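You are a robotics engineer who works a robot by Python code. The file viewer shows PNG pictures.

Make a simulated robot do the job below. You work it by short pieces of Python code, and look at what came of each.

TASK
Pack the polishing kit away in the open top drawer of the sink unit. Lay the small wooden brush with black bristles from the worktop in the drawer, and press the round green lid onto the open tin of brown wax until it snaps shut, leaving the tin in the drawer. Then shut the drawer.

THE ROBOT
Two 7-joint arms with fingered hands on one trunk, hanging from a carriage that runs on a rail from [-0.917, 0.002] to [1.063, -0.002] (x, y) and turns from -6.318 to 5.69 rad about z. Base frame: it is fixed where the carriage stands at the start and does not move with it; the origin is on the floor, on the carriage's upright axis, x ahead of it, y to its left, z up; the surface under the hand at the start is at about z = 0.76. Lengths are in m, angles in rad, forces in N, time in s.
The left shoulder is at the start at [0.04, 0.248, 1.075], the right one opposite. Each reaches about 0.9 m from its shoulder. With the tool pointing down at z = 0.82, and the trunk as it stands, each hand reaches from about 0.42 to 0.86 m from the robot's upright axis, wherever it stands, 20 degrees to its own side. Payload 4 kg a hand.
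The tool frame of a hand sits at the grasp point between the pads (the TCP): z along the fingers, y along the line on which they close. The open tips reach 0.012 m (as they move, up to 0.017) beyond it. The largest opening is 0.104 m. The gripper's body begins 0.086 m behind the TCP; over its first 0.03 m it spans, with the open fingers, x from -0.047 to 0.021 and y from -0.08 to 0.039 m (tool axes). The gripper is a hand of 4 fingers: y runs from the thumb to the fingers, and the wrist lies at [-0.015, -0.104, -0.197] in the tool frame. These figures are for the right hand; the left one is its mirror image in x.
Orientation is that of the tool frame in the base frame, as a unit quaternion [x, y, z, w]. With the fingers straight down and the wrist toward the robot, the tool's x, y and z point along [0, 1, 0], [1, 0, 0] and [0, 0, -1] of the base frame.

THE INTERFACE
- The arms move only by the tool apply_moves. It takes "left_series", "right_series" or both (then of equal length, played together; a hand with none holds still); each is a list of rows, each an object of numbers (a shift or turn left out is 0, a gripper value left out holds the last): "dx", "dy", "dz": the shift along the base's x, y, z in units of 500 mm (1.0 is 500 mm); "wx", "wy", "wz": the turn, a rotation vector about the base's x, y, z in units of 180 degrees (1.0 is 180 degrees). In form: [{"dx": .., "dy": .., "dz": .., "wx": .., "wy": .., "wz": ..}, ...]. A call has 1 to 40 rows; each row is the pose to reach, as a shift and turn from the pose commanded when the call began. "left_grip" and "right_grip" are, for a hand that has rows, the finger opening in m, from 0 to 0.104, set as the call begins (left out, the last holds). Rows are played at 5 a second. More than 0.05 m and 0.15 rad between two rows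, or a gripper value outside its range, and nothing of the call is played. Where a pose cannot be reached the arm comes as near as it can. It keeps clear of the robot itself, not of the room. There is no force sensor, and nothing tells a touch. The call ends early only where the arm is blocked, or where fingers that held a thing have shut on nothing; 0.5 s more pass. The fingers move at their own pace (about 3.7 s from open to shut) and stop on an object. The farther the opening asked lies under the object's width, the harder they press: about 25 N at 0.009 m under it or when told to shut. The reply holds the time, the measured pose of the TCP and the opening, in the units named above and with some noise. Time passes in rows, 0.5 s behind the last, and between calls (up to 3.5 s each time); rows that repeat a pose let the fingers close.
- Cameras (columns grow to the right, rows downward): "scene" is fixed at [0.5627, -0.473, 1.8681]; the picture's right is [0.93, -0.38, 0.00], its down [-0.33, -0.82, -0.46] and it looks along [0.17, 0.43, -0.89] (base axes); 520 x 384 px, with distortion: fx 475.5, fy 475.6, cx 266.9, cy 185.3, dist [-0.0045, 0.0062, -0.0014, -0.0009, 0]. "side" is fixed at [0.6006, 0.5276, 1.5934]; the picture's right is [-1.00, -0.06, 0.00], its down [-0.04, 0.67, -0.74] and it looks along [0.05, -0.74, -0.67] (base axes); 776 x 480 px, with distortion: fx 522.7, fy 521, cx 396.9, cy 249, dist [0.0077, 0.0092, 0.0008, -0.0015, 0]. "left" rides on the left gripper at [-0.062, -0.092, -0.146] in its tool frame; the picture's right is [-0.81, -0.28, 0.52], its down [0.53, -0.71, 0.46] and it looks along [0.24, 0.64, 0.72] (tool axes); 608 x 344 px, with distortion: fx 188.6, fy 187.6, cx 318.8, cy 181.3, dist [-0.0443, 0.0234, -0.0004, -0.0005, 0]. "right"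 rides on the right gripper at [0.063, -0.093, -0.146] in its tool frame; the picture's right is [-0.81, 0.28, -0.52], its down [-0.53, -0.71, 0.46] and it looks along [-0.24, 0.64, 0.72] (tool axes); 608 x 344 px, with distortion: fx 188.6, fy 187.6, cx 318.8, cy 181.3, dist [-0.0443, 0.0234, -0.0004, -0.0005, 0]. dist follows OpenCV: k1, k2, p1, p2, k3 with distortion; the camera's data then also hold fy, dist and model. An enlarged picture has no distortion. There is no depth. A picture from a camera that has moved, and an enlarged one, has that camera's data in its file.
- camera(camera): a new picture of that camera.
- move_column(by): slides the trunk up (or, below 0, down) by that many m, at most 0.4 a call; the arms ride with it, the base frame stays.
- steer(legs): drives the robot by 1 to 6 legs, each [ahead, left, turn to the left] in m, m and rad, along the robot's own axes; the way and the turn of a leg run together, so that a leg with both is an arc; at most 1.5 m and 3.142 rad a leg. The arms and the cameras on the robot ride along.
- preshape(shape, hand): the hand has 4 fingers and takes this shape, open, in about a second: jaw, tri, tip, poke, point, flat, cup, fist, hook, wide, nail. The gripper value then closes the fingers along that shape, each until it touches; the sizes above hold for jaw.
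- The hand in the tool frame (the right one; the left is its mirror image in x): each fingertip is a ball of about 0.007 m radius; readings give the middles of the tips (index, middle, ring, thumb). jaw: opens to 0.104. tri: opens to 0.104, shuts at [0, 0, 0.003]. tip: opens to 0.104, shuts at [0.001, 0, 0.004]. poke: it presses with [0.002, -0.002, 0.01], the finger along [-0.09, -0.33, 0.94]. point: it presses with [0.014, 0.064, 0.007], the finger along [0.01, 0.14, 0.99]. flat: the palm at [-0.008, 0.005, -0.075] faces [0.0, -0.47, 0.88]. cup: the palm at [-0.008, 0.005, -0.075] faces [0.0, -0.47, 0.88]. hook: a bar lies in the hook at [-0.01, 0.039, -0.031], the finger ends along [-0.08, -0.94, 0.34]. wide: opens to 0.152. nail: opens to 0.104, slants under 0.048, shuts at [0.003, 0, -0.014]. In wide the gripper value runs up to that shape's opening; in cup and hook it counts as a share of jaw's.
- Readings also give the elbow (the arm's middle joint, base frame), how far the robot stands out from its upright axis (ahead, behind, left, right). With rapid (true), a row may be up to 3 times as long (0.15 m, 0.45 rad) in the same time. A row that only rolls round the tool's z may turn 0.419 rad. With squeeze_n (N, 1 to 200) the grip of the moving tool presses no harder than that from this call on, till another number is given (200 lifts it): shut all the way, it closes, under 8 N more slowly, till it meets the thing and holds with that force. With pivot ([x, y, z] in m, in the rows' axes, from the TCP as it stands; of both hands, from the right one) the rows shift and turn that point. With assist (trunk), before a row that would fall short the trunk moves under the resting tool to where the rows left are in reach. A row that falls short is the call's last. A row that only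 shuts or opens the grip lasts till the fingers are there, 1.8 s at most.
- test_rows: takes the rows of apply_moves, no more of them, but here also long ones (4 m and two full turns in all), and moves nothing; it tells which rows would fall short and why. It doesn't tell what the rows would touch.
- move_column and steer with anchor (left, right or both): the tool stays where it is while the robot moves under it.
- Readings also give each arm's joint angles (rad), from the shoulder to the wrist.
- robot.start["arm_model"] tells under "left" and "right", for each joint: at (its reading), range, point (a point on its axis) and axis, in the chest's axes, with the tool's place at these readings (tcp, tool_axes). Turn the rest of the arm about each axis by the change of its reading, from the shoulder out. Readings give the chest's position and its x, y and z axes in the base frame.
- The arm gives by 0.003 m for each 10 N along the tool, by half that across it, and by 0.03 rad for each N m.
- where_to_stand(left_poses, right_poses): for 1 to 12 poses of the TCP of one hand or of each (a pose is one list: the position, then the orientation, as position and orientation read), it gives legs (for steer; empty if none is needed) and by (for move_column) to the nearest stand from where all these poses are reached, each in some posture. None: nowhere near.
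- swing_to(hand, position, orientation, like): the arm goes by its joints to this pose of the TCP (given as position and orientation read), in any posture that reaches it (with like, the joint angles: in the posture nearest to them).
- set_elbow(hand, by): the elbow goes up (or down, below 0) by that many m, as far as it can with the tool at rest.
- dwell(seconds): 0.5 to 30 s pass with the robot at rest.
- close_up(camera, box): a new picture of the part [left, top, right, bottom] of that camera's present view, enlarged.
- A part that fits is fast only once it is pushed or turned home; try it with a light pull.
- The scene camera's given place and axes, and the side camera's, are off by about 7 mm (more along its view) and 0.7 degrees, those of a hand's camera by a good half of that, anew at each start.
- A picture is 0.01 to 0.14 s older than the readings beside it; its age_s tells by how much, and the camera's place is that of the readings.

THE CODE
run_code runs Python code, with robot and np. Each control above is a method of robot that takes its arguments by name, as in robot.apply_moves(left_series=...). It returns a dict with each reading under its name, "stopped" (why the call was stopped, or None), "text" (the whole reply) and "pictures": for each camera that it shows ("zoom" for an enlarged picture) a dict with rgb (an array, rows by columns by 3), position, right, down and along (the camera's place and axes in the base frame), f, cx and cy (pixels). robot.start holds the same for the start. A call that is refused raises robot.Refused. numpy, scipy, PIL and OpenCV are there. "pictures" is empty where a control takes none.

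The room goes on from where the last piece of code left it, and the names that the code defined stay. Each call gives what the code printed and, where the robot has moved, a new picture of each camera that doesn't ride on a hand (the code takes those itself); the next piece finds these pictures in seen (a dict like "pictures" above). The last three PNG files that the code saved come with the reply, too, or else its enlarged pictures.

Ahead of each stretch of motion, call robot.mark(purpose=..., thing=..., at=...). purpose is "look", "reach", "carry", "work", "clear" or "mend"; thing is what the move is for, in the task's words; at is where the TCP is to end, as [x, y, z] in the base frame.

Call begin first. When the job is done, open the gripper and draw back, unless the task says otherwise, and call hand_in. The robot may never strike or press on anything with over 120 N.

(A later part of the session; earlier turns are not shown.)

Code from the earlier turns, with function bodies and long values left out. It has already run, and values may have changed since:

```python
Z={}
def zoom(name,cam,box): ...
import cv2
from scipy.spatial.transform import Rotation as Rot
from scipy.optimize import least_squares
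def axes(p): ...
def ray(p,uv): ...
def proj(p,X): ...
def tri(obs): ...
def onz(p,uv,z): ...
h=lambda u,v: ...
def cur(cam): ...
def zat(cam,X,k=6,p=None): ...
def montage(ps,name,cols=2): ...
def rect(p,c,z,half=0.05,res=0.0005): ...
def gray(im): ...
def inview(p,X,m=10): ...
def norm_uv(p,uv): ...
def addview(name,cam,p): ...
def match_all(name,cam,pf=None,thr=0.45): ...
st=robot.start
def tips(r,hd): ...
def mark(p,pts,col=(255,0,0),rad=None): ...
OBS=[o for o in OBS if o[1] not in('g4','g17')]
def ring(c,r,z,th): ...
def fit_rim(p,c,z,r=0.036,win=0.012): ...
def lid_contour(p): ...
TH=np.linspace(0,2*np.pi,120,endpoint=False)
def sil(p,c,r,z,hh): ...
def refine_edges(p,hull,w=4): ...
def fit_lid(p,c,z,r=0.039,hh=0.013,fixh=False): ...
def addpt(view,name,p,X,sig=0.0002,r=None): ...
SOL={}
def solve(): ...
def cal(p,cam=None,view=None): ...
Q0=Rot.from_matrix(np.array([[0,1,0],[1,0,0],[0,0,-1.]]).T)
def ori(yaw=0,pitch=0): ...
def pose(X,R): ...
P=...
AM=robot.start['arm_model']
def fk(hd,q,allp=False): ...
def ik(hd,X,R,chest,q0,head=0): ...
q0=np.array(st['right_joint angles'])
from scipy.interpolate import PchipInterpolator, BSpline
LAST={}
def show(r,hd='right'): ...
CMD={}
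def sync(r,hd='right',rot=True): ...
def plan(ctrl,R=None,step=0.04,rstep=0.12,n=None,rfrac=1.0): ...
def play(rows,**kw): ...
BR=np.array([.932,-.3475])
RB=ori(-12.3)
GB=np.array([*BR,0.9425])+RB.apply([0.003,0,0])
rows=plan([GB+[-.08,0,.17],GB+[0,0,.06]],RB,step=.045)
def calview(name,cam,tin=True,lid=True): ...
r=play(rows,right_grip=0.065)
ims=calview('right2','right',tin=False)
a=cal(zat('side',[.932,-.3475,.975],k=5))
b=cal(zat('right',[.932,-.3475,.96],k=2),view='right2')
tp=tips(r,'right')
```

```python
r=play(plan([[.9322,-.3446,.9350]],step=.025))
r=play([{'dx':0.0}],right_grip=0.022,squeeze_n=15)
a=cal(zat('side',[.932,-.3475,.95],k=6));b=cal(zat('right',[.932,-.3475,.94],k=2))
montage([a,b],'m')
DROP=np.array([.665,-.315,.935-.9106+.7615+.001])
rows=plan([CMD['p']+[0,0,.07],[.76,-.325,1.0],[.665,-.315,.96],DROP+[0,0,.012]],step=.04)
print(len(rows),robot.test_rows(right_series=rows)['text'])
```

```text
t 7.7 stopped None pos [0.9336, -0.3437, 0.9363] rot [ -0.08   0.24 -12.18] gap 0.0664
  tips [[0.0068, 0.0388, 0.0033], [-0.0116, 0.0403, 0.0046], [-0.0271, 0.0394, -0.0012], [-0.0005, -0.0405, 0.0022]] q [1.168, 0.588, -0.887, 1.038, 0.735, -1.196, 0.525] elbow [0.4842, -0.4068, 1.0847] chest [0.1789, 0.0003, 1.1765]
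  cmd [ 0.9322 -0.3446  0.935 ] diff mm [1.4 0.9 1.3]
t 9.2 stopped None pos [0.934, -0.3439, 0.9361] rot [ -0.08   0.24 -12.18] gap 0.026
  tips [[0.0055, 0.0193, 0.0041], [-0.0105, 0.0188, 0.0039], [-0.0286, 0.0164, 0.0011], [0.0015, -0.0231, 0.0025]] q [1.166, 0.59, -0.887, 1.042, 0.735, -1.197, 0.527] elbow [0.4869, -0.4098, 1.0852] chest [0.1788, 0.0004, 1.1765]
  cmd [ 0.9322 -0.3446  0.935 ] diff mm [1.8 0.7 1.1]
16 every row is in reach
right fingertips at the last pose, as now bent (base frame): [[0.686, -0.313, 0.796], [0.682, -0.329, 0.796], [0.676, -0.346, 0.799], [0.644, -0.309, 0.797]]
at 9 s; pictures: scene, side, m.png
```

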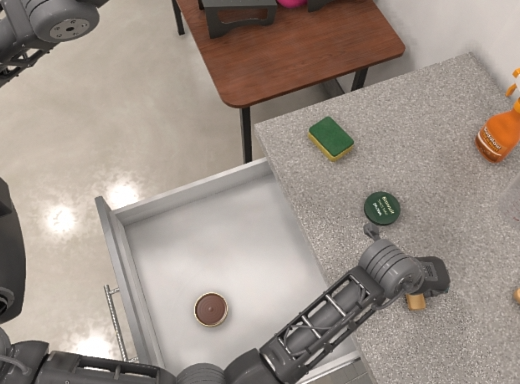

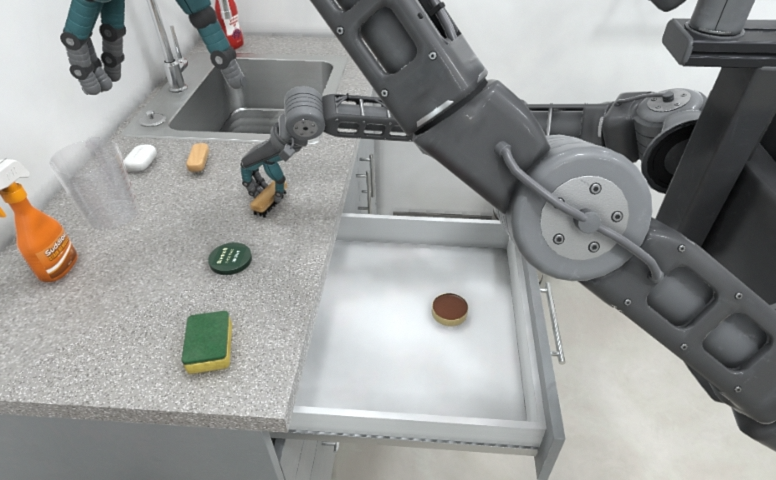

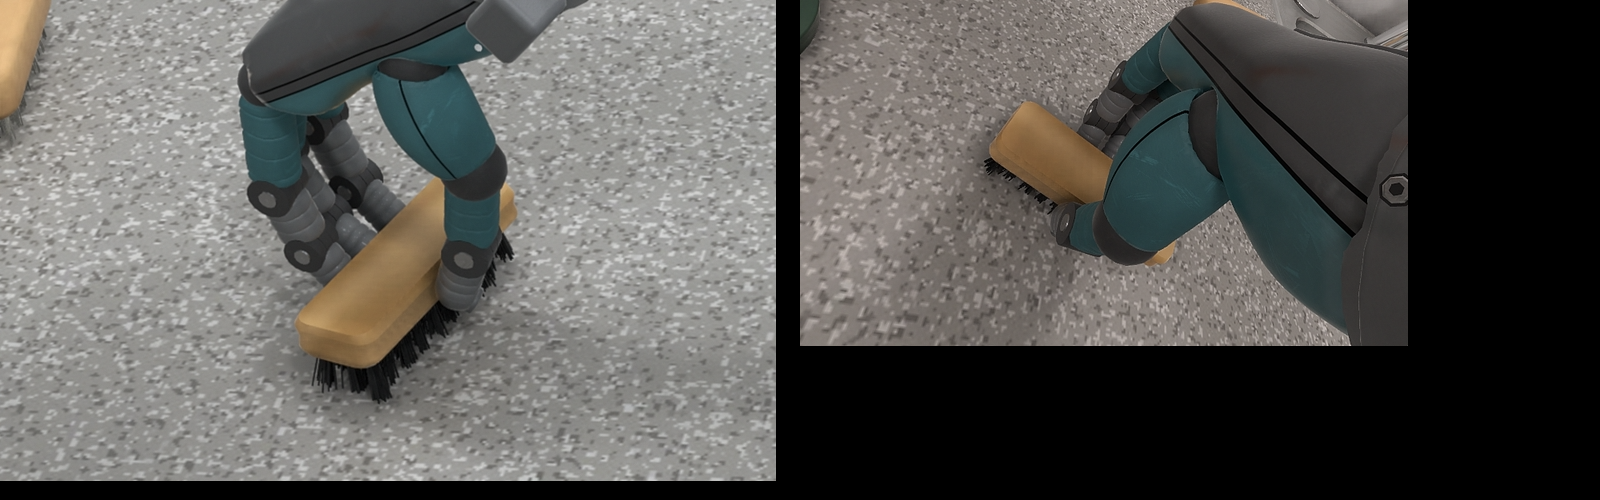

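```python
robot.mark(purpose='carry',thing='small wooden brush with black bristles',at=DROP.tolist())
r=play(rows)
ims=calview('right3','right',lid=False);solve()
a=cal(zat('side',DROP,k=5));b=cal(zat('right',CMD['p'],k=2))
montage([a,b]+ims,'m')
```

```text
t 12.8 stopped None pos [0.6662, -0.3134, 0.7993] rot [ -0.08   0.24 -12.18] gap 0.027
  tips [[0.0045, 0.0186, 0.0035], [-0.0108, 0.0188, 0.0031], [-0.028, 0.0164, -0.0004], [-0.0001, -0.023, 0.0035]] q [0.545, 1.199, -0.962, 2.1, 0.492, -1.138, 1.222] elbow [0.3059, -0.5432, 1.0655] chest [0.1788, 0.0004, 1.1764]
  cmd [ 0.665  -0.315   0.7989] diff mm [1.2 1.6 0.4]
right3 [(3, 0.15), (4, 0.18), (12, 0.18), (13, 0.15), (17, 0.2)]
rms 0.2793308218520175 KN [ 0.4 -0.3  0.1 -0.4 -0.9  0.3 -0.9  0.5  0.5 -0.6  0.2 -1.1] zw 0.9106 0.0011
side [ 4.1 -7.8  6.5] [-0.48 -0.39 -0.26]
scene [-3.4  0.1  3.4] [-0.47  0.49  0.16]
left [ 3.8  3.5 -3.9] [-0.13 -0.08 -0.01]
right [ 5.7 -2.7  2. ] [ 0.16 -0.27  0.02]
front [0.3781 0.1207 0.865 ] [0.0016 0.0018 0.0029]
h1 [ 0.3396 -0.0643  0.7994] [0.0017 0.0019 0.0032]
lid [ 0.9627 -0.172   0.9221] [0.0009 0.001  0.0011]
tin [ 0.5412 -0.2018  0.7804] [0.0007 0.0008 0.0013]
[('side0', 'tin', 0.03639), ('scene0', 'tin', 0.03627), ('left0', 'tin', 0.03624), ('right0', 'tin', 0.03629), ('side0', 'lid', 0.0389), ('scene0', 'lid', 0.03902), ('left0', 'lid', 0.03896), ('right0', 'lid', 0.03888), ('right1', 'tin', 0.03631), ('right1', 'lid', 0.03886), ('left1', 'lid', 0.03892)]
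at 13 s; pictures: scene, side, m.png
```

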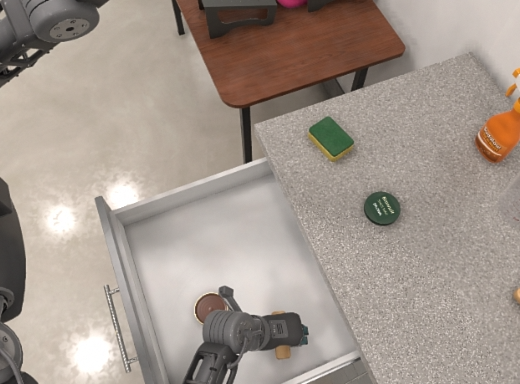

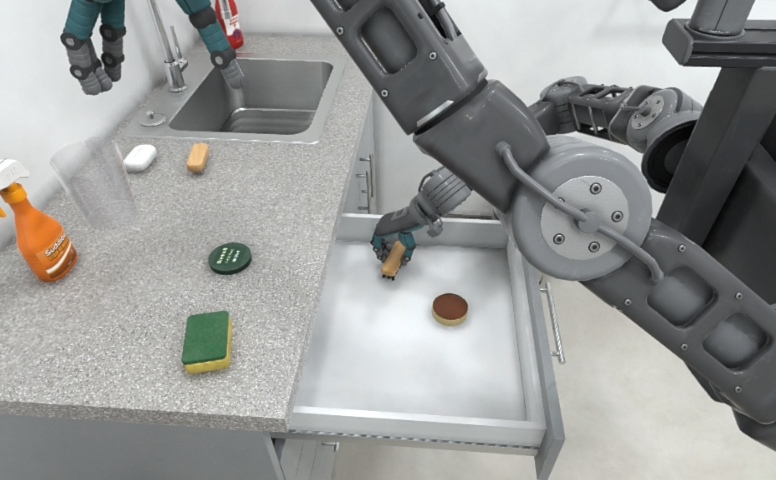

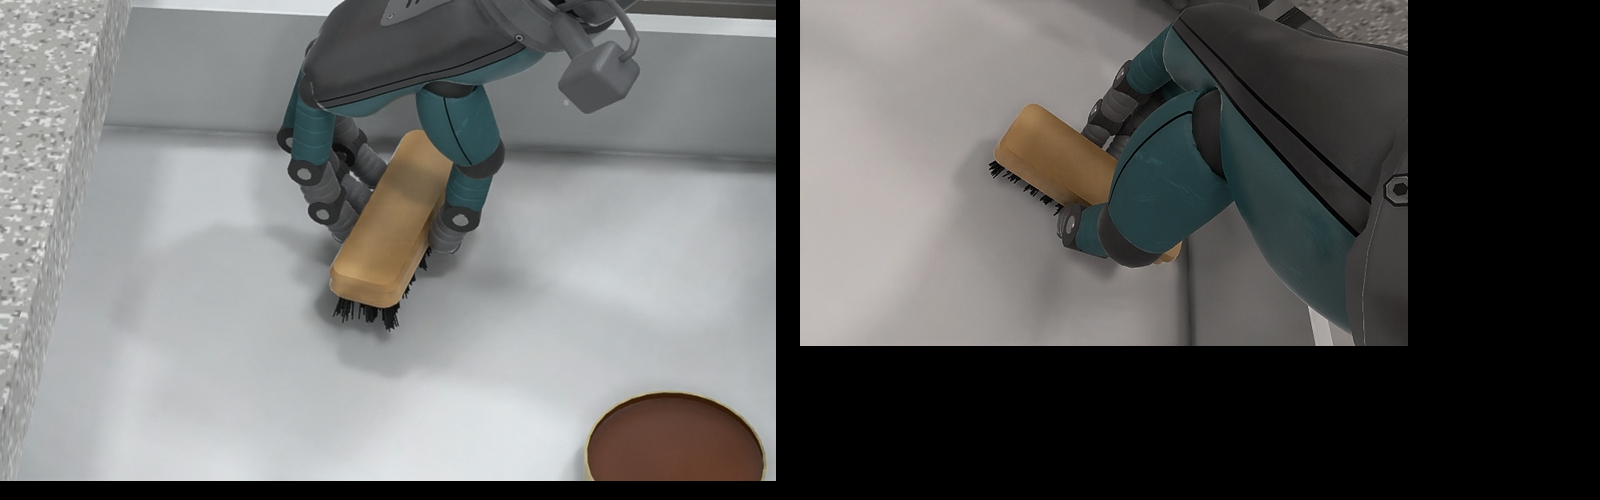

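```python
r=play(plan([[.665,-.315,.7865]],n=3))
robot.mark(purpose='clear',thing='small wooden brush with black bristles',at=[.665,-.315,.7865])
r=play([{'dx':0.0}],right_grip=0.055)
LID=SOL['P']['lid'].copy()
RL=ori(0)*(Rot.from_quat(r['right_orientation']).inv()*CMD['R'])
rows=plan([[.665,-.315,.95],[.76,-.27,1.02],[LID[0]-.0015,LID[1]-.001,1.01],[LID[0]-.0015,LID[1]-.001,.965]],RL,step=.045)
t=robot.test_rows(right_series=rows)['text'];print(len(rows),t)
if 'every row is in reach' in t:
    robot.mark(purpose='reach',thing='round green lid',at=[float(LID[0]),float(LID[1]),.923])
    r=play(rows,right_grip=0.104)
    r=show(robot.preshape(shape='tri',hand='right'))
    calview('right4','right',tin=False,lid=False);solve()
    a=cal(zat('side',LID+[0,0,.02],k=6));b=cal(zat('right',LID+[0,0,.02],k=2),view='right4');c=zat('side',DROP,k=5)
    tp=tips(r,'right')
    montage([mark(a,tp,rad=.007),mark(mark(b,tp,rad=.007),ring(LID,.0389,LID[2],TH[::4]),(0,0,255)),c],'m')
```

```text
t 13.6 stopped None pos [0.6649, -0.3147, 0.7872] rot [ -0.08   0.24 -12.18] gap 0.027
  tips [[0.0045, 0.0186, 0.0035], [-0.0111, 0.0189, 0.0043], [-0.028, 0.0164, -0.0004], [-0.0001, -0.023, 0.0035]] q [0.527, 1.189, -0.97, 2.079, 0.468, -1.117, 1.23] elbow [0.3089, -0.5388, 1.0596] chest [0.1788, 0.0004, 1.1764]
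  cmd [ 0.665  -0.315   0.7865] diff mm [-0.1  0.3  0.7]
t 14.8 stopped None pos [0.665, -0.3145, 0.7872] rot [ -0.08   0.24 -12.18] gap 0.0548
  tips [[0.0056, 0.0348, 0.0041], [-0.0111, 0.0332, 0.0042], [-0.0285, 0.0347, 0.0], [-0.0001, -0.0351, 0.003]] q [0.527, 1.189, -0.97, 2.08, 0.466, -1.117, 1.23] elbow [0.3089, -0.5388, 1.0596] chest [0.1788, 0.0004, 1.1764]
  cmd [ 0.665  -0.315   0.7865] diff mm [0.  0.5 0.7]
16 every row is in reach
right fingertips at the last pose, as now bent (base frame): [[0.997, -0.167, 0.962], [0.996, -0.184, 0.962], [0.997, -0.201, 0.966], [0.926, -0.172, 0.963]]
t 18.4 stopped None pos [0.9623, -0.1729, 0.9661] rot [ 0.    0.   -0.65] gap 0.0943
  tips [[0.0065, 0.0591, 0.0013], [-0.0105, 0.0585, 0.004], [-0.0276, 0.0597, 0.0013], [-0.0011, -0.0588, 0.0014]] q [1.302, 0.272, -0.96, 0.848, 0.73, -1.19, 0.473] elbow [0.5318, -0.3133, 1.1075] chest [0.1788, 0.0005, 1.176]
  cmd [ 0.9612 -0.173   0.965 ] diff mm [1.1 0.1 1.1]
t 19.4 stopped None pos [0.9622, -0.1734, 0.9661] rot [ 0.   -0.16 -0.65] gap 0.0947
  tips [[0.0087, 0.0586, 0.0031], [-0.0088, 0.0591, 0.0038], [-0.0254, -0.0064, -0.0514], [-0.0011, -0.0588, 0.0014]] q [1.3, 0.274, -0.96, 0.852, 0.728, -1.19, 0.475] elbow [0.5318, -0.3133, 1.1075] chest [0.1797, -0.0005, 1.1751]
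right4 [(5, 0.84, -3.0, -5.0), (6, 0.43), (7, 0.84, -5.6, -7.3), (8, 0.79, -7.0, -15.9), (9, 0.83, -8.0, -10.2), (10, 0.83, -8.5, -5.4), (11, 0.19), (12, 0.29), (13, 0.3), (14, 0.77, -13.9, -17.1), (15, 0.82, -12.2, -10.1), (16, 0.15)]
rms 0.276393156906465 KN [ 0.4 -0.4  0.1 -0.4 -0.8  0.3 -0.8  0.6  0.5 -0.7  0.1 -1.2] zw 0.9103 0.0011
side [ 4.3 -7.6  6.1] [-0.48 -0.41 -0.27]
scene [-3.2  0.2  3.1] [-0.46  0.47  0.14]
left [ 3.6  3.6 -4. ] [-0.14 -0.09 -0.02]
right [ 5.8 -2.5  2.1] [ 0.17 -0.28 -0.  ]
front [0.3778 0.1209 0.8646] [0.0016 0.0017 0.0029]
h1 [ 0.3394 -0.0643  0.799 ] [0.0017 0.0019 0.0032]
lid [ 0.963  -0.1719  0.9218] [0.0009 0.0009 0.0011]
tin [ 0.5412 -0.2018  0.78  ] [0.0007 0.0008 0.0012]
[('side0', 'tin', 0.03641), ('scene0', 'tin', 0.03629), ('left0', 'tin', 0.03627), ('right0', 'tin', 0.03631), ('side0', 'lid', 0.03893), ('scene0', 'lid', 0.03904), ('left0', 'lid', 0.03899), ('right0', 'lid', 0.03891), ('right1', 'tin', 0.03633), ('right1', 'lid', 0.03889), ('left1', 'lid', 0.03895)]
at 24 s; pictures: scene, side, m.png
```

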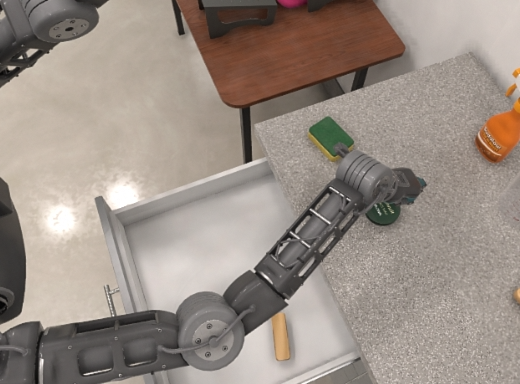

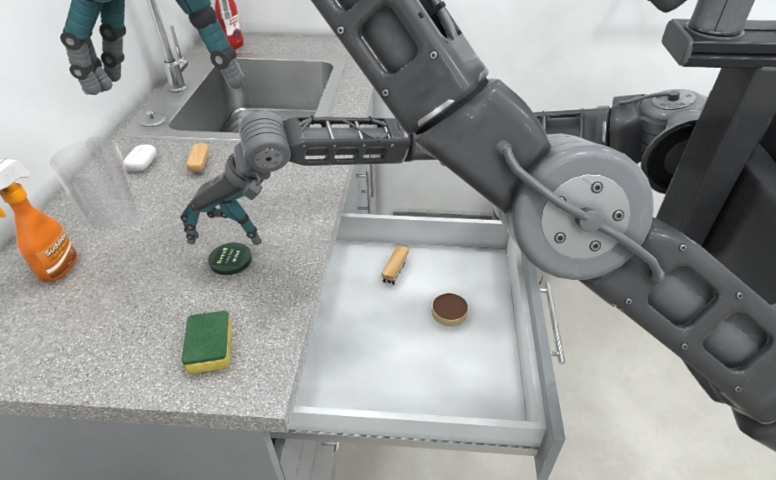

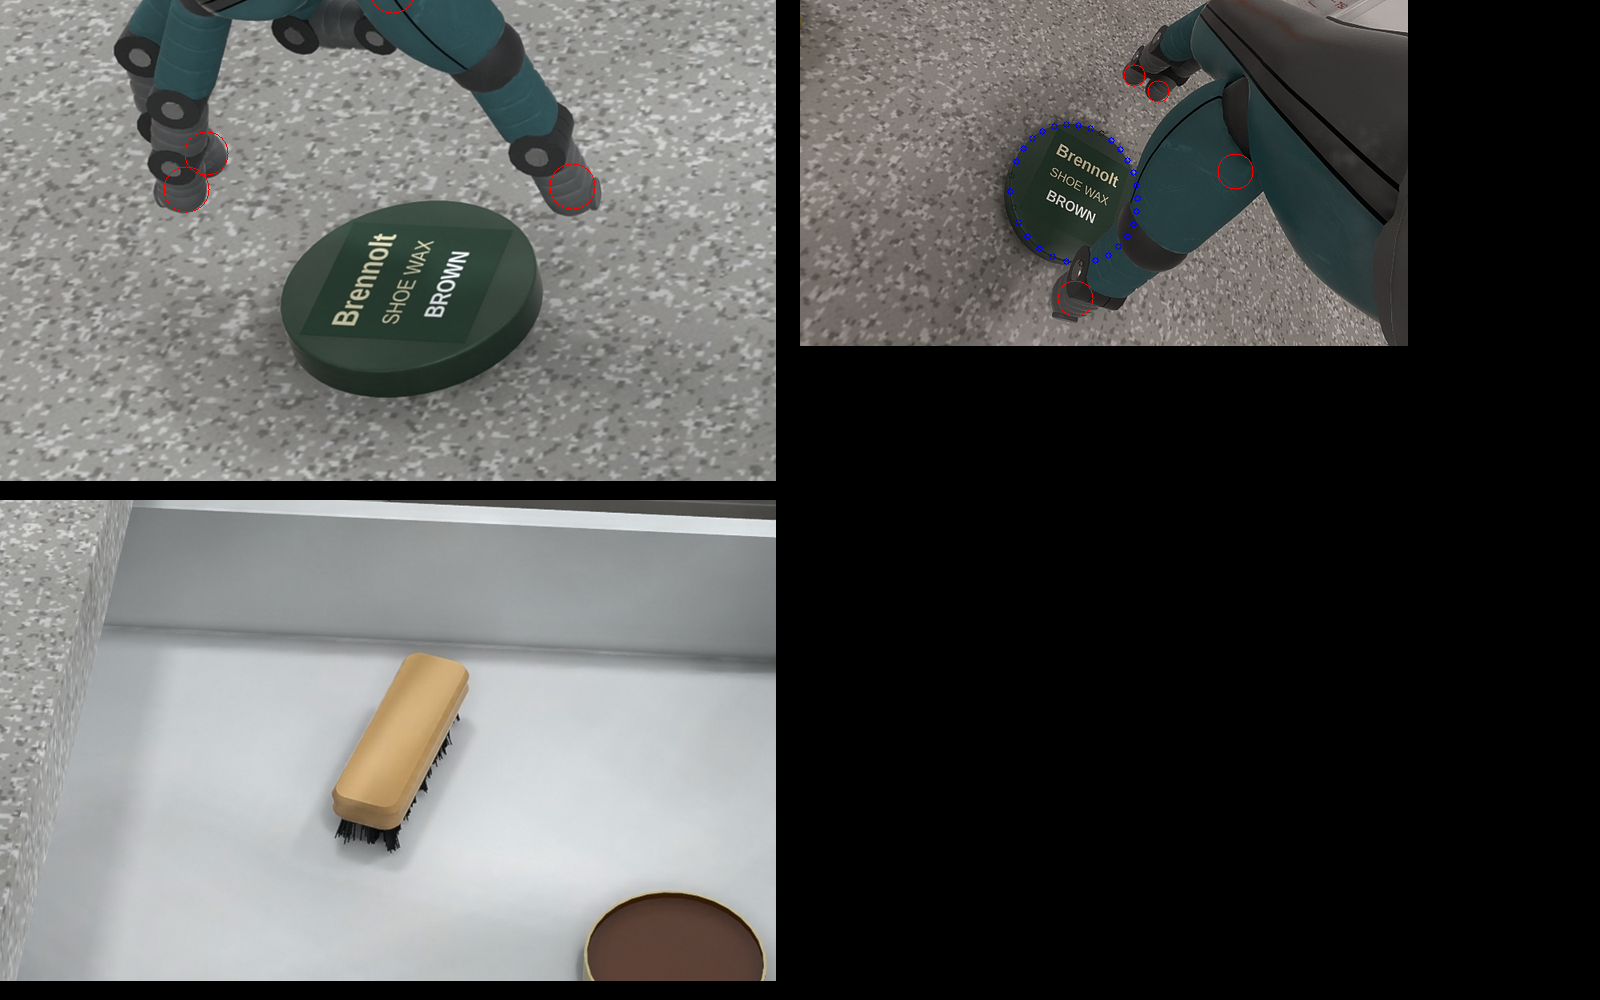

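```python
r=play(plan([[.962,-.172,.9207]],n=5),right_grip=0.094)
a0=mark(cal(zat('side',LID,k=6)),tips(r,'right'),rad=.007)
r=play([{'dx':0.0}],right_grip=0.062,squeeze_n=14)
calview('right5','right',tin=False,lid=False);solve()
a=cal(zat('side',LID,k=6));b=cal(zat('right',LID,k=2.5),view='right5');c=cal(zat('left',LID,k=6))
tp=tips(r,'right');print(tp)
montage([a0,mark(a,tp,rad=.007),b,c],'m')
GR=dict(r=r,b=b,a=a)
```

```text
t 27.0 stopped None pos [0.964, -0.1707, 0.9229] rot [ 0.   -0.16 -0.65] gap 0.0963
  tips [[0.0079, 0.0513, 0.0055], [-0.0093, 0.0539, 0.0045], [-0.0246, -0.007, -0.0547], [-0.0004, -0.0546, 0.0022]] q [1.246, 0.255, -0.967, 0.81, 0.702, -1.115, 0.476] elbow [0.5306, -0.3068, 1.0871] chest [0.1797, -0.0005, 1.1752]
  cmd [ 0.962  -0.172   0.9207] diff mm [2.  1.3 2.2]
t 28.3 stopped None pos [0.9642, -0.1711, 0.923] rot [ 0.   -0.16 -0.65] gap 0.0794
  tips [[0.0077, 0.0443, 0.0052], [-0.0082, 0.046, 0.0042], [-0.025, -0.0073, -0.061], [-0.0003, -0.0446, 0.0034]] q [1.246, 0.255, -0.967, 0.812, 0.702, -1.115, 0.478] elbow [0.5306, -0.3068, 1.0871] chest [0.1798, -0.0005, 1.1752]
  cmd [ 0.962  -0.172   0.9207] diff mm [2.2 0.9 2.3]
right5 [(5, 0.71, -4.1, -5.1), (6, 0.3), (7, 0.74, -7.9, -7.9), (9, 0.7, -11.5, -11.6), (10, 0.47), (11, 0.2), (12, 0.17), (13, 0.17), (15, 0.66, -17.8, -11.2), (16, 0.16)]
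rms 0.27769317395722454 KN [ 0.4 -0.4  0.1 -0.4 -0.8  0.3 -0.8  0.6  0.5 -0.8  0.1 -1.2] zw 0.9103 0.001
side [ 4.4 -7.6  6. ] [-0.48 -0.41 -0.28]
scene [-3.1  0.2  3. ] [-0.47  0.47  0.14]
left [ 3.6  3.6 -4. ] [-0.15 -0.09 -0.03]
right [ 5.9 -2.6  2.1] [ 0.17 -0.29 -0.  ]
front [0.3778 0.1208 0.8646] [0.0015 0.0017 0.0029]
h1 [ 0.3393 -0.0644  0.799 ] [0.0017 0.0019 0.0031]
lid [ 0.963  -0.1719  0.9218] [0.0008 0.0009 0.001 ]
tin [ 0.5411 -0.2019  0.7799] [0.0007 0.0008 0.0011]
[('side0', 'tin', 0.03641), ('scene0', 'tin', 0.0363), ('left0', 'tin', 0.03627), ('right0', 'tin', 0.03632), ('side0', 'lid', 0.03893), ('scene0', 'lid', 0.03904), ('left0', 'lid', 0.03899), ('right0', 'lid', 0.03891), ('right1', 'tin', 0.03633), ('right1', 'lid', 0.03889), ('left1', 'lid', 0.03895)]
[[ 1.00859882 -0.16390183  0.91792546]
 [ 1.01011597 -0.17982003  0.91893001]
 [ 0.95644507 -0.19601482  0.98397871]
 [ 0.91960926 -0.17089538  0.91947385]]
at 28 s; pictures: scene, side, m.png
```

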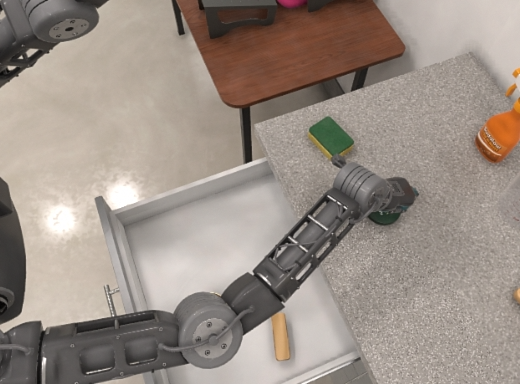

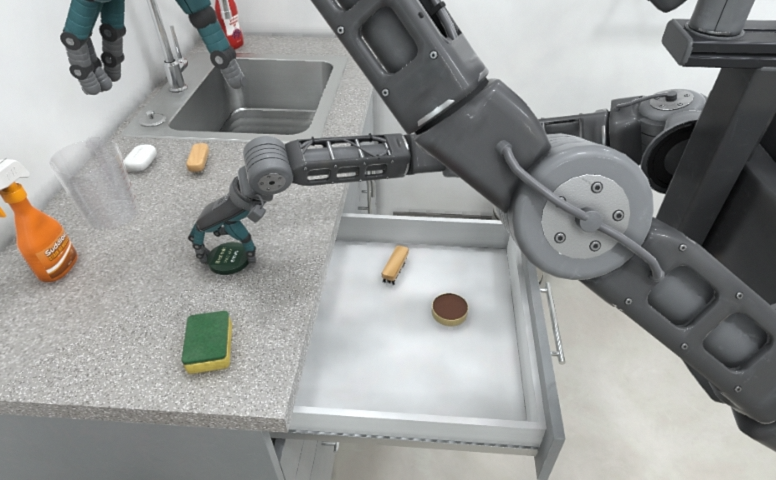

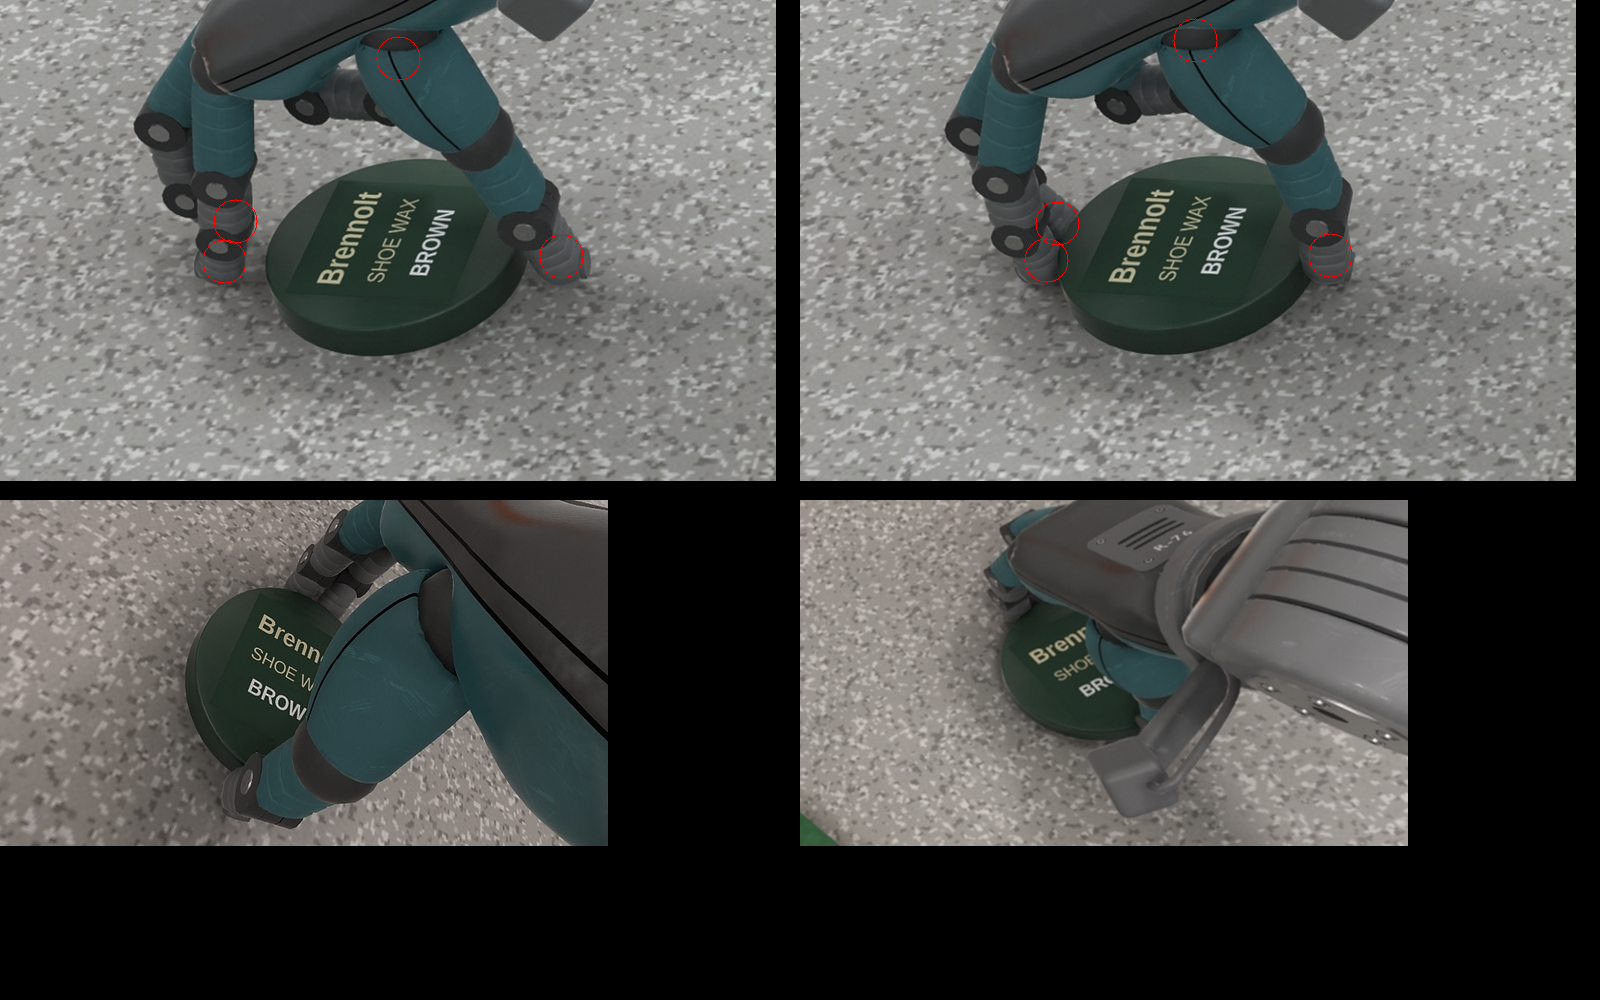

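```python
qd=np.array([0.527, 1.189, -0.97, 2.08, 0.466, -1.117, 1.23])
for bx in [0.0,-0.05,-0.1]:
  for pit in [0,25,45]:
    ch=np.array([bx,0,1.175]);q=qd;print(bx,pit)
    for X,Rr in [([.541,-.2,.785],ori(0)),([.29,-.18,.92],ori(0,pit)),([.29,-.18,.79],ori(0,pit)),([.5,-.18,.79],ori(0,pit)),([.76,-.18,.79],ori(0,pit))]:
        q,e=ik('right',X,Rr,ch,q);print('  ',X,round(e,4),q.round(2),(fk('right',q,True)[2][3]+ch).round(2))
a=cal(zat('side',[.78,-.6,.8],k=4));b=cal(zat('side',[.8,.12,.8],k=5));c=cal(zat('scene',[.34,-.165,.8],k=3));d=cal(zat('scene',[.78,-.45,.8],k=5))
Z['cab']=[a,b,c,d];montage(Z['cab'],'m')
```

```text
0.0 0
   [0.541, -0.2, 0.785] 0.0 [ 0.8   0.89 -1.2   1.91  0.49 -1.14  1.1 ] [ 0.21 -0.48  1.03]
   [0.29, -0.18, 0.92] 0.0947 [ 2.33  0.58 -2.51  2.49  1.05 -1.    1.95] [ 0.26 -0.41  1.35]
   [0.29, -0.18, 0.79] 0.0307 [ 1.52  0.89 -2.42  2.49  0.16 -1.35  2.03] [ 0.26 -0.49  1.14]
   [0.5, -0.18, 0.79] 0.0 [ 1.58  0.86 -2.14  2.04  0.55 -1.    1.65] [ 0.27 -0.48  1.16]
   [0.76, -0.18, 0.79] 0.0 [ 1.48  0.29 -2.09  0.81  1.39 -0.59  0.82] [ 0.36 -0.31  1.13]
0.0 25
   [0.541, -0.2, 0.785] 0.0 [ 0.8   0.89 -1.2   1.91  0.49 -1.14  1.1 ] [ 0.21 -0.48  1.03]
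   [0.29, -0.18, 0.92] 0.1134 [ 0.93  0.76 -2.09  2.49 -0.62 -1.99  1.8 ] [ 0.23 -0.45  1.01]
   [0.29, -0.18, 0.79] 0.008 [ 0.7   1.1  -2.    2.49 -0.76 -1.56  1.86] [ 0.14 -0.52  1.03]
   [0.5, -0.18, 0.79] 0.0 [ 0.92  0.99 -1.66  2.13 -0.25 -1.17  1.72] [ 0.2  -0.5   1.05]
   [0.76, -0.18, 0.79] 0.0 [ 1.09  0.51 -1.49  1.16  0.08 -0.65  1.44] [ 0.31 -0.38  1.04]
0.0 45
   [0.541, -0.2, 0.785] 0.0 [ 0.8   0.89 -1.2   1.91  0.49 -1.14  1.1 ] [ 0.21 -0.48  1.03]
   [0.29, -0.18, 0.92] 0.0616 [ 0.79  0.95 -2.21  2.49 -1.24 -1.91  1.8 ] [ 0.18 -0.5   1.01]
   [0.29, -0.18, 0.79] 0.0 [ 0.22  1.07 -1.68  2.32 -1.3  -1.54  1.89] [ 0.08 -0.52  1.  ]
   [0.5, -0.18, 0.79] 0.0 [ 0.48  0.93 -1.37  2.04 -0.88 -1.16  1.85] [ 0.15 -0.49  0.99]
   [0.76, -0.18, 0.79] 0.0 [ 0.79  0.47 -1.18  1.15 -0.78 -0.63  1.86] [ 0.26 -0.37  0.97]
-0.05 0
   [0.541, -0.2, 0.785] 0.0 [ 0.76  0.76 -1.05  1.72  0.51 -1.14  0.93] [ 0.18 -0.45  1.  ]
   [0.29, -0.18, 0.92] 0.0554 [ 2.01  0.95 -2.22  2.49  0.9  -1.23  1.68] [ 0.19 -0.5   1.25]
   [0.29, -0.18, 0.79] 0.0 [ 1.    1.14 -1.77  2.49  0.18 -1.34  1.61] [ 0.12 -0.53  1.08]
   [0.5, -0.18, 0.79] 0.0 [ 1.17  0.87 -1.61  1.88  0.57 -1.07  1.3 ] [ 0.2  -0.48  1.08]
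   [0.76, -0.18, 0.79] 0.0131 [ 1.29  0.02 -1.51  0.18  1.29 -0.65  0.28] [ 0.3  -0.22  1.09]
-0.05 25
   [0.541, -0.2, 0.785] 0.0 [ 0.76  0.76 -1.05  1.72  0.51 -1.14  0.93] [ 0.18 -0.45  1.  ]
   [0.29, -0.18, 0.92] 0.0921 [ 1.37  0.81 -2.17  2.49 -0.17 -1.75  1.95] [ 0.22 -0.47  1.11]
   [0.29, -0.18, 0.79] 0.0 [ 0.65  1.13 -1.77  2.46 -0.62 -1.42  1.78] [ 0.09 -0.53  1.04]
   [0.5, -0.18, 0.79] 0.0 [ 0.83  0.92 -1.47  1.99 -0.19 -1.07  1.6 ] [ 0.16 -0.49  1.03]
   [0.76, -0.18, 0.79] 0.0 [ 1.1   0.34 -1.4   0.82  0.16 -0.49  1.27] [ 0.27 -0.33  1.04]
-0.05 45
   [0.541, -0.2, 0.785] 0.0 [ 0.76  0.76 -1.05  1.72  0.51 -1.14  0.93] [ 0.18 -0.45  1.  ]
   [0.29, -0.18, 0.92] 0.0514 [ 0.98  0.98 -2.18  2.49 -1.   -1.8   1.86] [ 0.15 -0.5   1.05]
   [0.29, -0.18, 0.79] 0.0 [ 0.42  1.05 -1.73  2.29 -1.15 -1.5   1.91] [ 0.06 -0.52  1.  ]
   [0.5, -0.18, 0.79] 0.0 [ 0.63  0.88 -1.44  1.92 -0.79 -1.11  1.88] [ 0.13 -0.48  0.99]
   [0.76, -0.18, 0.79] 0.0 [ 0.98  0.34 -1.41  0.82 -0.79 -0.56  2.12] [ 0.26 -0.33  1.  ]
-0.1 0
   [0.541, -0.2, 0.785] 0.0 [ 0.79  0.63 -0.98  1.51  0.52 -1.11  0.79] [ 0.15 -0.42  0.99]
   [0.29, -0.18, 0.92] 0.0147 [ 1.44  1.13 -1.66  2.49  0.75 -1.4   1.46] [ 0.1  -0.53  1.15]
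   [0.29, -0.18, 0.79] 0.0 [ 1.11  1.08 -1.77  2.37  0.3  -1.26  1.57] [ 0.1  -0.52  1.09]
   [0.5, -0.18, 0.79] 0.0 [ 1.27  0.77 -1.69  1.69  0.67 -0.98  1.25] [ 0.18 -0.45  1.1 ]
   [0.76, -0.18, 0.79] 0.0559 [ 1.27  0.02 -1.3   0.18  1.07 -0.61  0.28] [ 0.25 -0.22  1.09]
-0.1 25
   [0.541, -0.2, 0.785] 0.0 [ 0.79  0.63 -0.98  1.51  0.52 -1.11  0.79] [ 0.15 -0.42  0.99]
   [0.29, -0.18, 0.92] 0.0574 [ 1.39  1.01 -1.99  2.49 -0.04 -1.49  1.79] [ 0.13 -0.51  1.13]
   [0.29, -0.18, 0.79] 0.0 [ 0.88  1.08 -1.85  2.38 -0.46 -1.37  1.82] [ 0.07 -0.52  1.05]
   [0.5, -0.18, 0.79] 0.0 [ 1.01  0.85 -1.59  1.84 -0.11 -0.99  1.64] [ 0.14 -0.47  1.05]
   [0.76, -0.18, 0.79] 0.0122 [ 1.18  0.02 -1.44  0.18  0.5  -0.2   0.95] [ 0.24 -0.22  1.06]
-0.1 45
   [0.541, -0.2, 0.785] 0.0 [ 0.79  0.63 -0.98  1.51  0.52 -1.11  0.79] [ 0.15 -0.42  0.99]
   [0.29, -0.18, 0.92] 0.0317 [ 1.24  1.   -2.22  2.49 -0.75 -1.7   1.93] [ 0.12 -0.51  1.09]
   [0.29, -0.18, 0.79] 0.0 [ 0.63  1.02 -1.81  2.24 -1.   -1.48  1.95] [ 0.05 -0.51  1.01]
   [0.5, -0.18, 0.79] 0.0 [ 0.82  0.82 -1.56  1.78 -0.7  -1.07  1.95] [ 0.12 -0.46  1.01]
   [0.76, -0.18, 0.79] 0.0089 [ 1.05  0.01 -1.22  0.18 -1.47 -0.35  2.65] [ 0.23 -0.22  1.02]
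at 28 s; pictures: m.png
```

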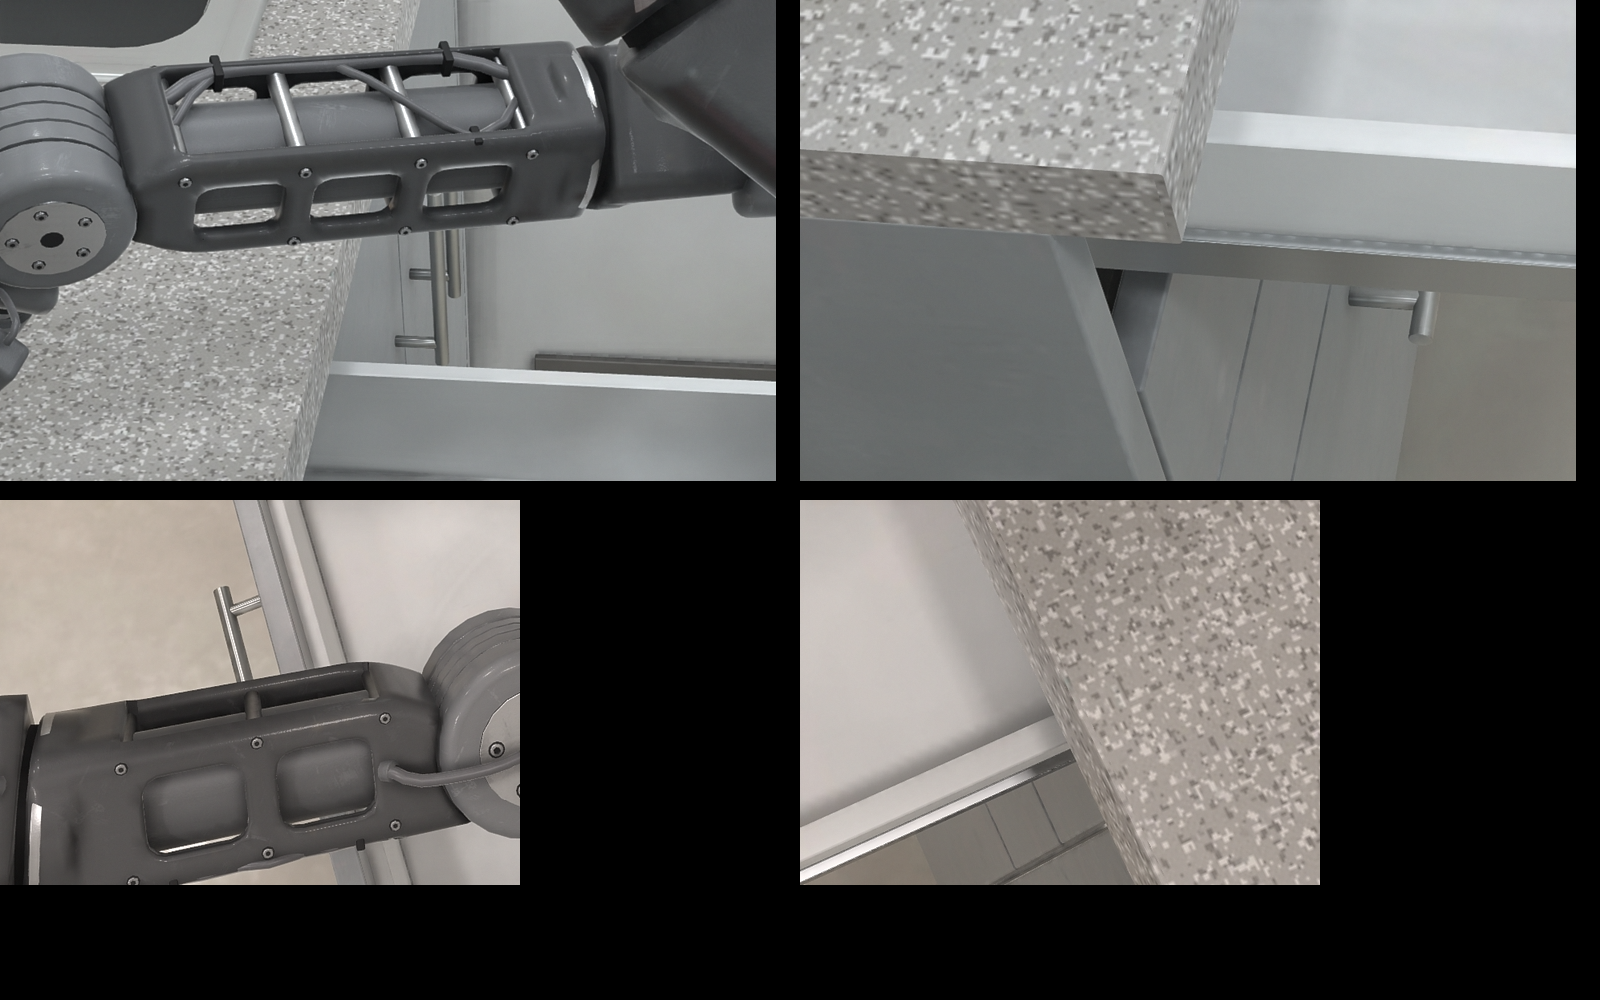

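```python
TIN=SOL['P']['tin'].copy()
robot.mark(purpose='carry',thing='round green lid',at=[float(TIN[0]),float(TIN[1]),.784])
r=play(plan([CMD['p']+[0,0,.05],[.80,-.2,.96]],step=.03))
if r['right_finger_gap']>0.07 and not r['stopped']:
    p0=np.array(r['right_position'])
    r=show(robot.steer(legs=[[-0.24,0,0]]));CMD['p']=CMD['p']+np.array(r['right_position'])-p0
    print(r['robot x, y, heading'])
    ims=calview('right6','right',lid=False);solve()
X=np.array(r['right_position'])
a=cal(zat('side',X,k=6));b=cal(zat('right',X,k=2.5),view='right6');c=cal(zat('left',X,k=6))
montage([a,b,c]+ims,'m')
```

```text
t 30.6 stopped None pos [0.801, -0.1999, 0.9601] rot [ 0.   -0.16  0.  ] gap 0.0772
  tips [[0.0093, 0.0453, 0.0055], [-0.0082, 0.046, 0.0042], [-0.0245, -0.0049, -0.0655], [0.0003, -0.0444, 0.0031]] q [1.037, 0.74, -0.934, 1.763, 0.75, -1.429, 0.803] elbow [0.4508, -0.4497, 1.0599] chest [0.1798, -0.0006, 1.1748]
  cmd [ 0.8  -0.2   0.96] diff mm [1.  0.1 0.1]
t 32.9 stopped None pos [0.5555, -0.2016, 0.9598] rot [-0.08 -0.08 -0.16] gap 0.0767
  tips [[0.0079, 0.0446, 0.0048], [-0.0092, 0.0446, 0.0037], [-0.0245, -0.0044, -0.0658], [0.0003, -0.0444, 0.0031]] q [1.038, 0.737, -0.934, 1.759, 0.75, -1.429, 0.801] elbow [0.2021, -0.449, 1.0616] chest [-0.0672, -0.0005, 1.1749]
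[-0.0639, 0.0, -0.0]
right6 [(1, 0.85, -14.9, -8.7), (2, 0.9, -15.1, -4.9), (3, 0.15), (4, 0.23), (5, 0.86, -16.8, -7.9), (6, 0.9, -17.0, -4.0), (7, 0.89, -19.4, -10.0), (9, 0.86, -21.7, -12.6), (10, 0.88, -21.4, -8.4), (11, 0.92, -20.1, -5.0), (12, 0.93, -19.5, -2.1), (13, 0.17), (15, 0.83, -25.4, -12.7), (16, 0.89, -20.9, -3.2), (17, 0.17)]
tin [ 0.5348 -0.1988  0.7799] 0.036172040515771 120 True
rms 0.2896353805332237 KN [ 0.4 -0.4  0.  -0.4 -0.8  0.3 -0.8  0.6  0.6 -0.8  0.  -1.3] zw 0.9101 0.001
side [ 4.3 -7.5  5.9] [-0.48 -0.41 -0.28]
scene [-2.9  0.3  2.8] [-0.46  0.45  0.14]
left [ 3.6  3.5 -4. ] [-0.15 -0.09 -0.02]
right [ 6.  -2.6  2.4] [ 0.17 -0.29 -0.01]
front [0.3777 0.1209 0.8645] [0.0015 0.0017 0.0029]
h1 [ 0.3392 -0.0644  0.7988] [0.0017 0.0019 0.0031]
lid [ 0.963  -0.1719  0.9217] [0.0008 0.0009 0.001 ]
tin [ 0.541  -0.2019  0.7797] [0.0007 0.0008 0.0011]
[('side0', 'tin', 0.03642), ('scene0', 'tin', 0.03631), ('left0', 'tin', 0.03628), ('right0', 'tin', 0.03633), ('side0', 'lid', 0.03894), ('scene0', 'lid', 0.03905), ('left0', 'lid', 0.039), ('right0', 'lid', 0.03892), ('right1', 'tin', 0.03634), ('right1', 'lid', 0.0389), ('left1', 'lid', 0.03896), ('right6', 'tin', 0.03634)]
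at 33 s; pictures: scene, side, m.png
```

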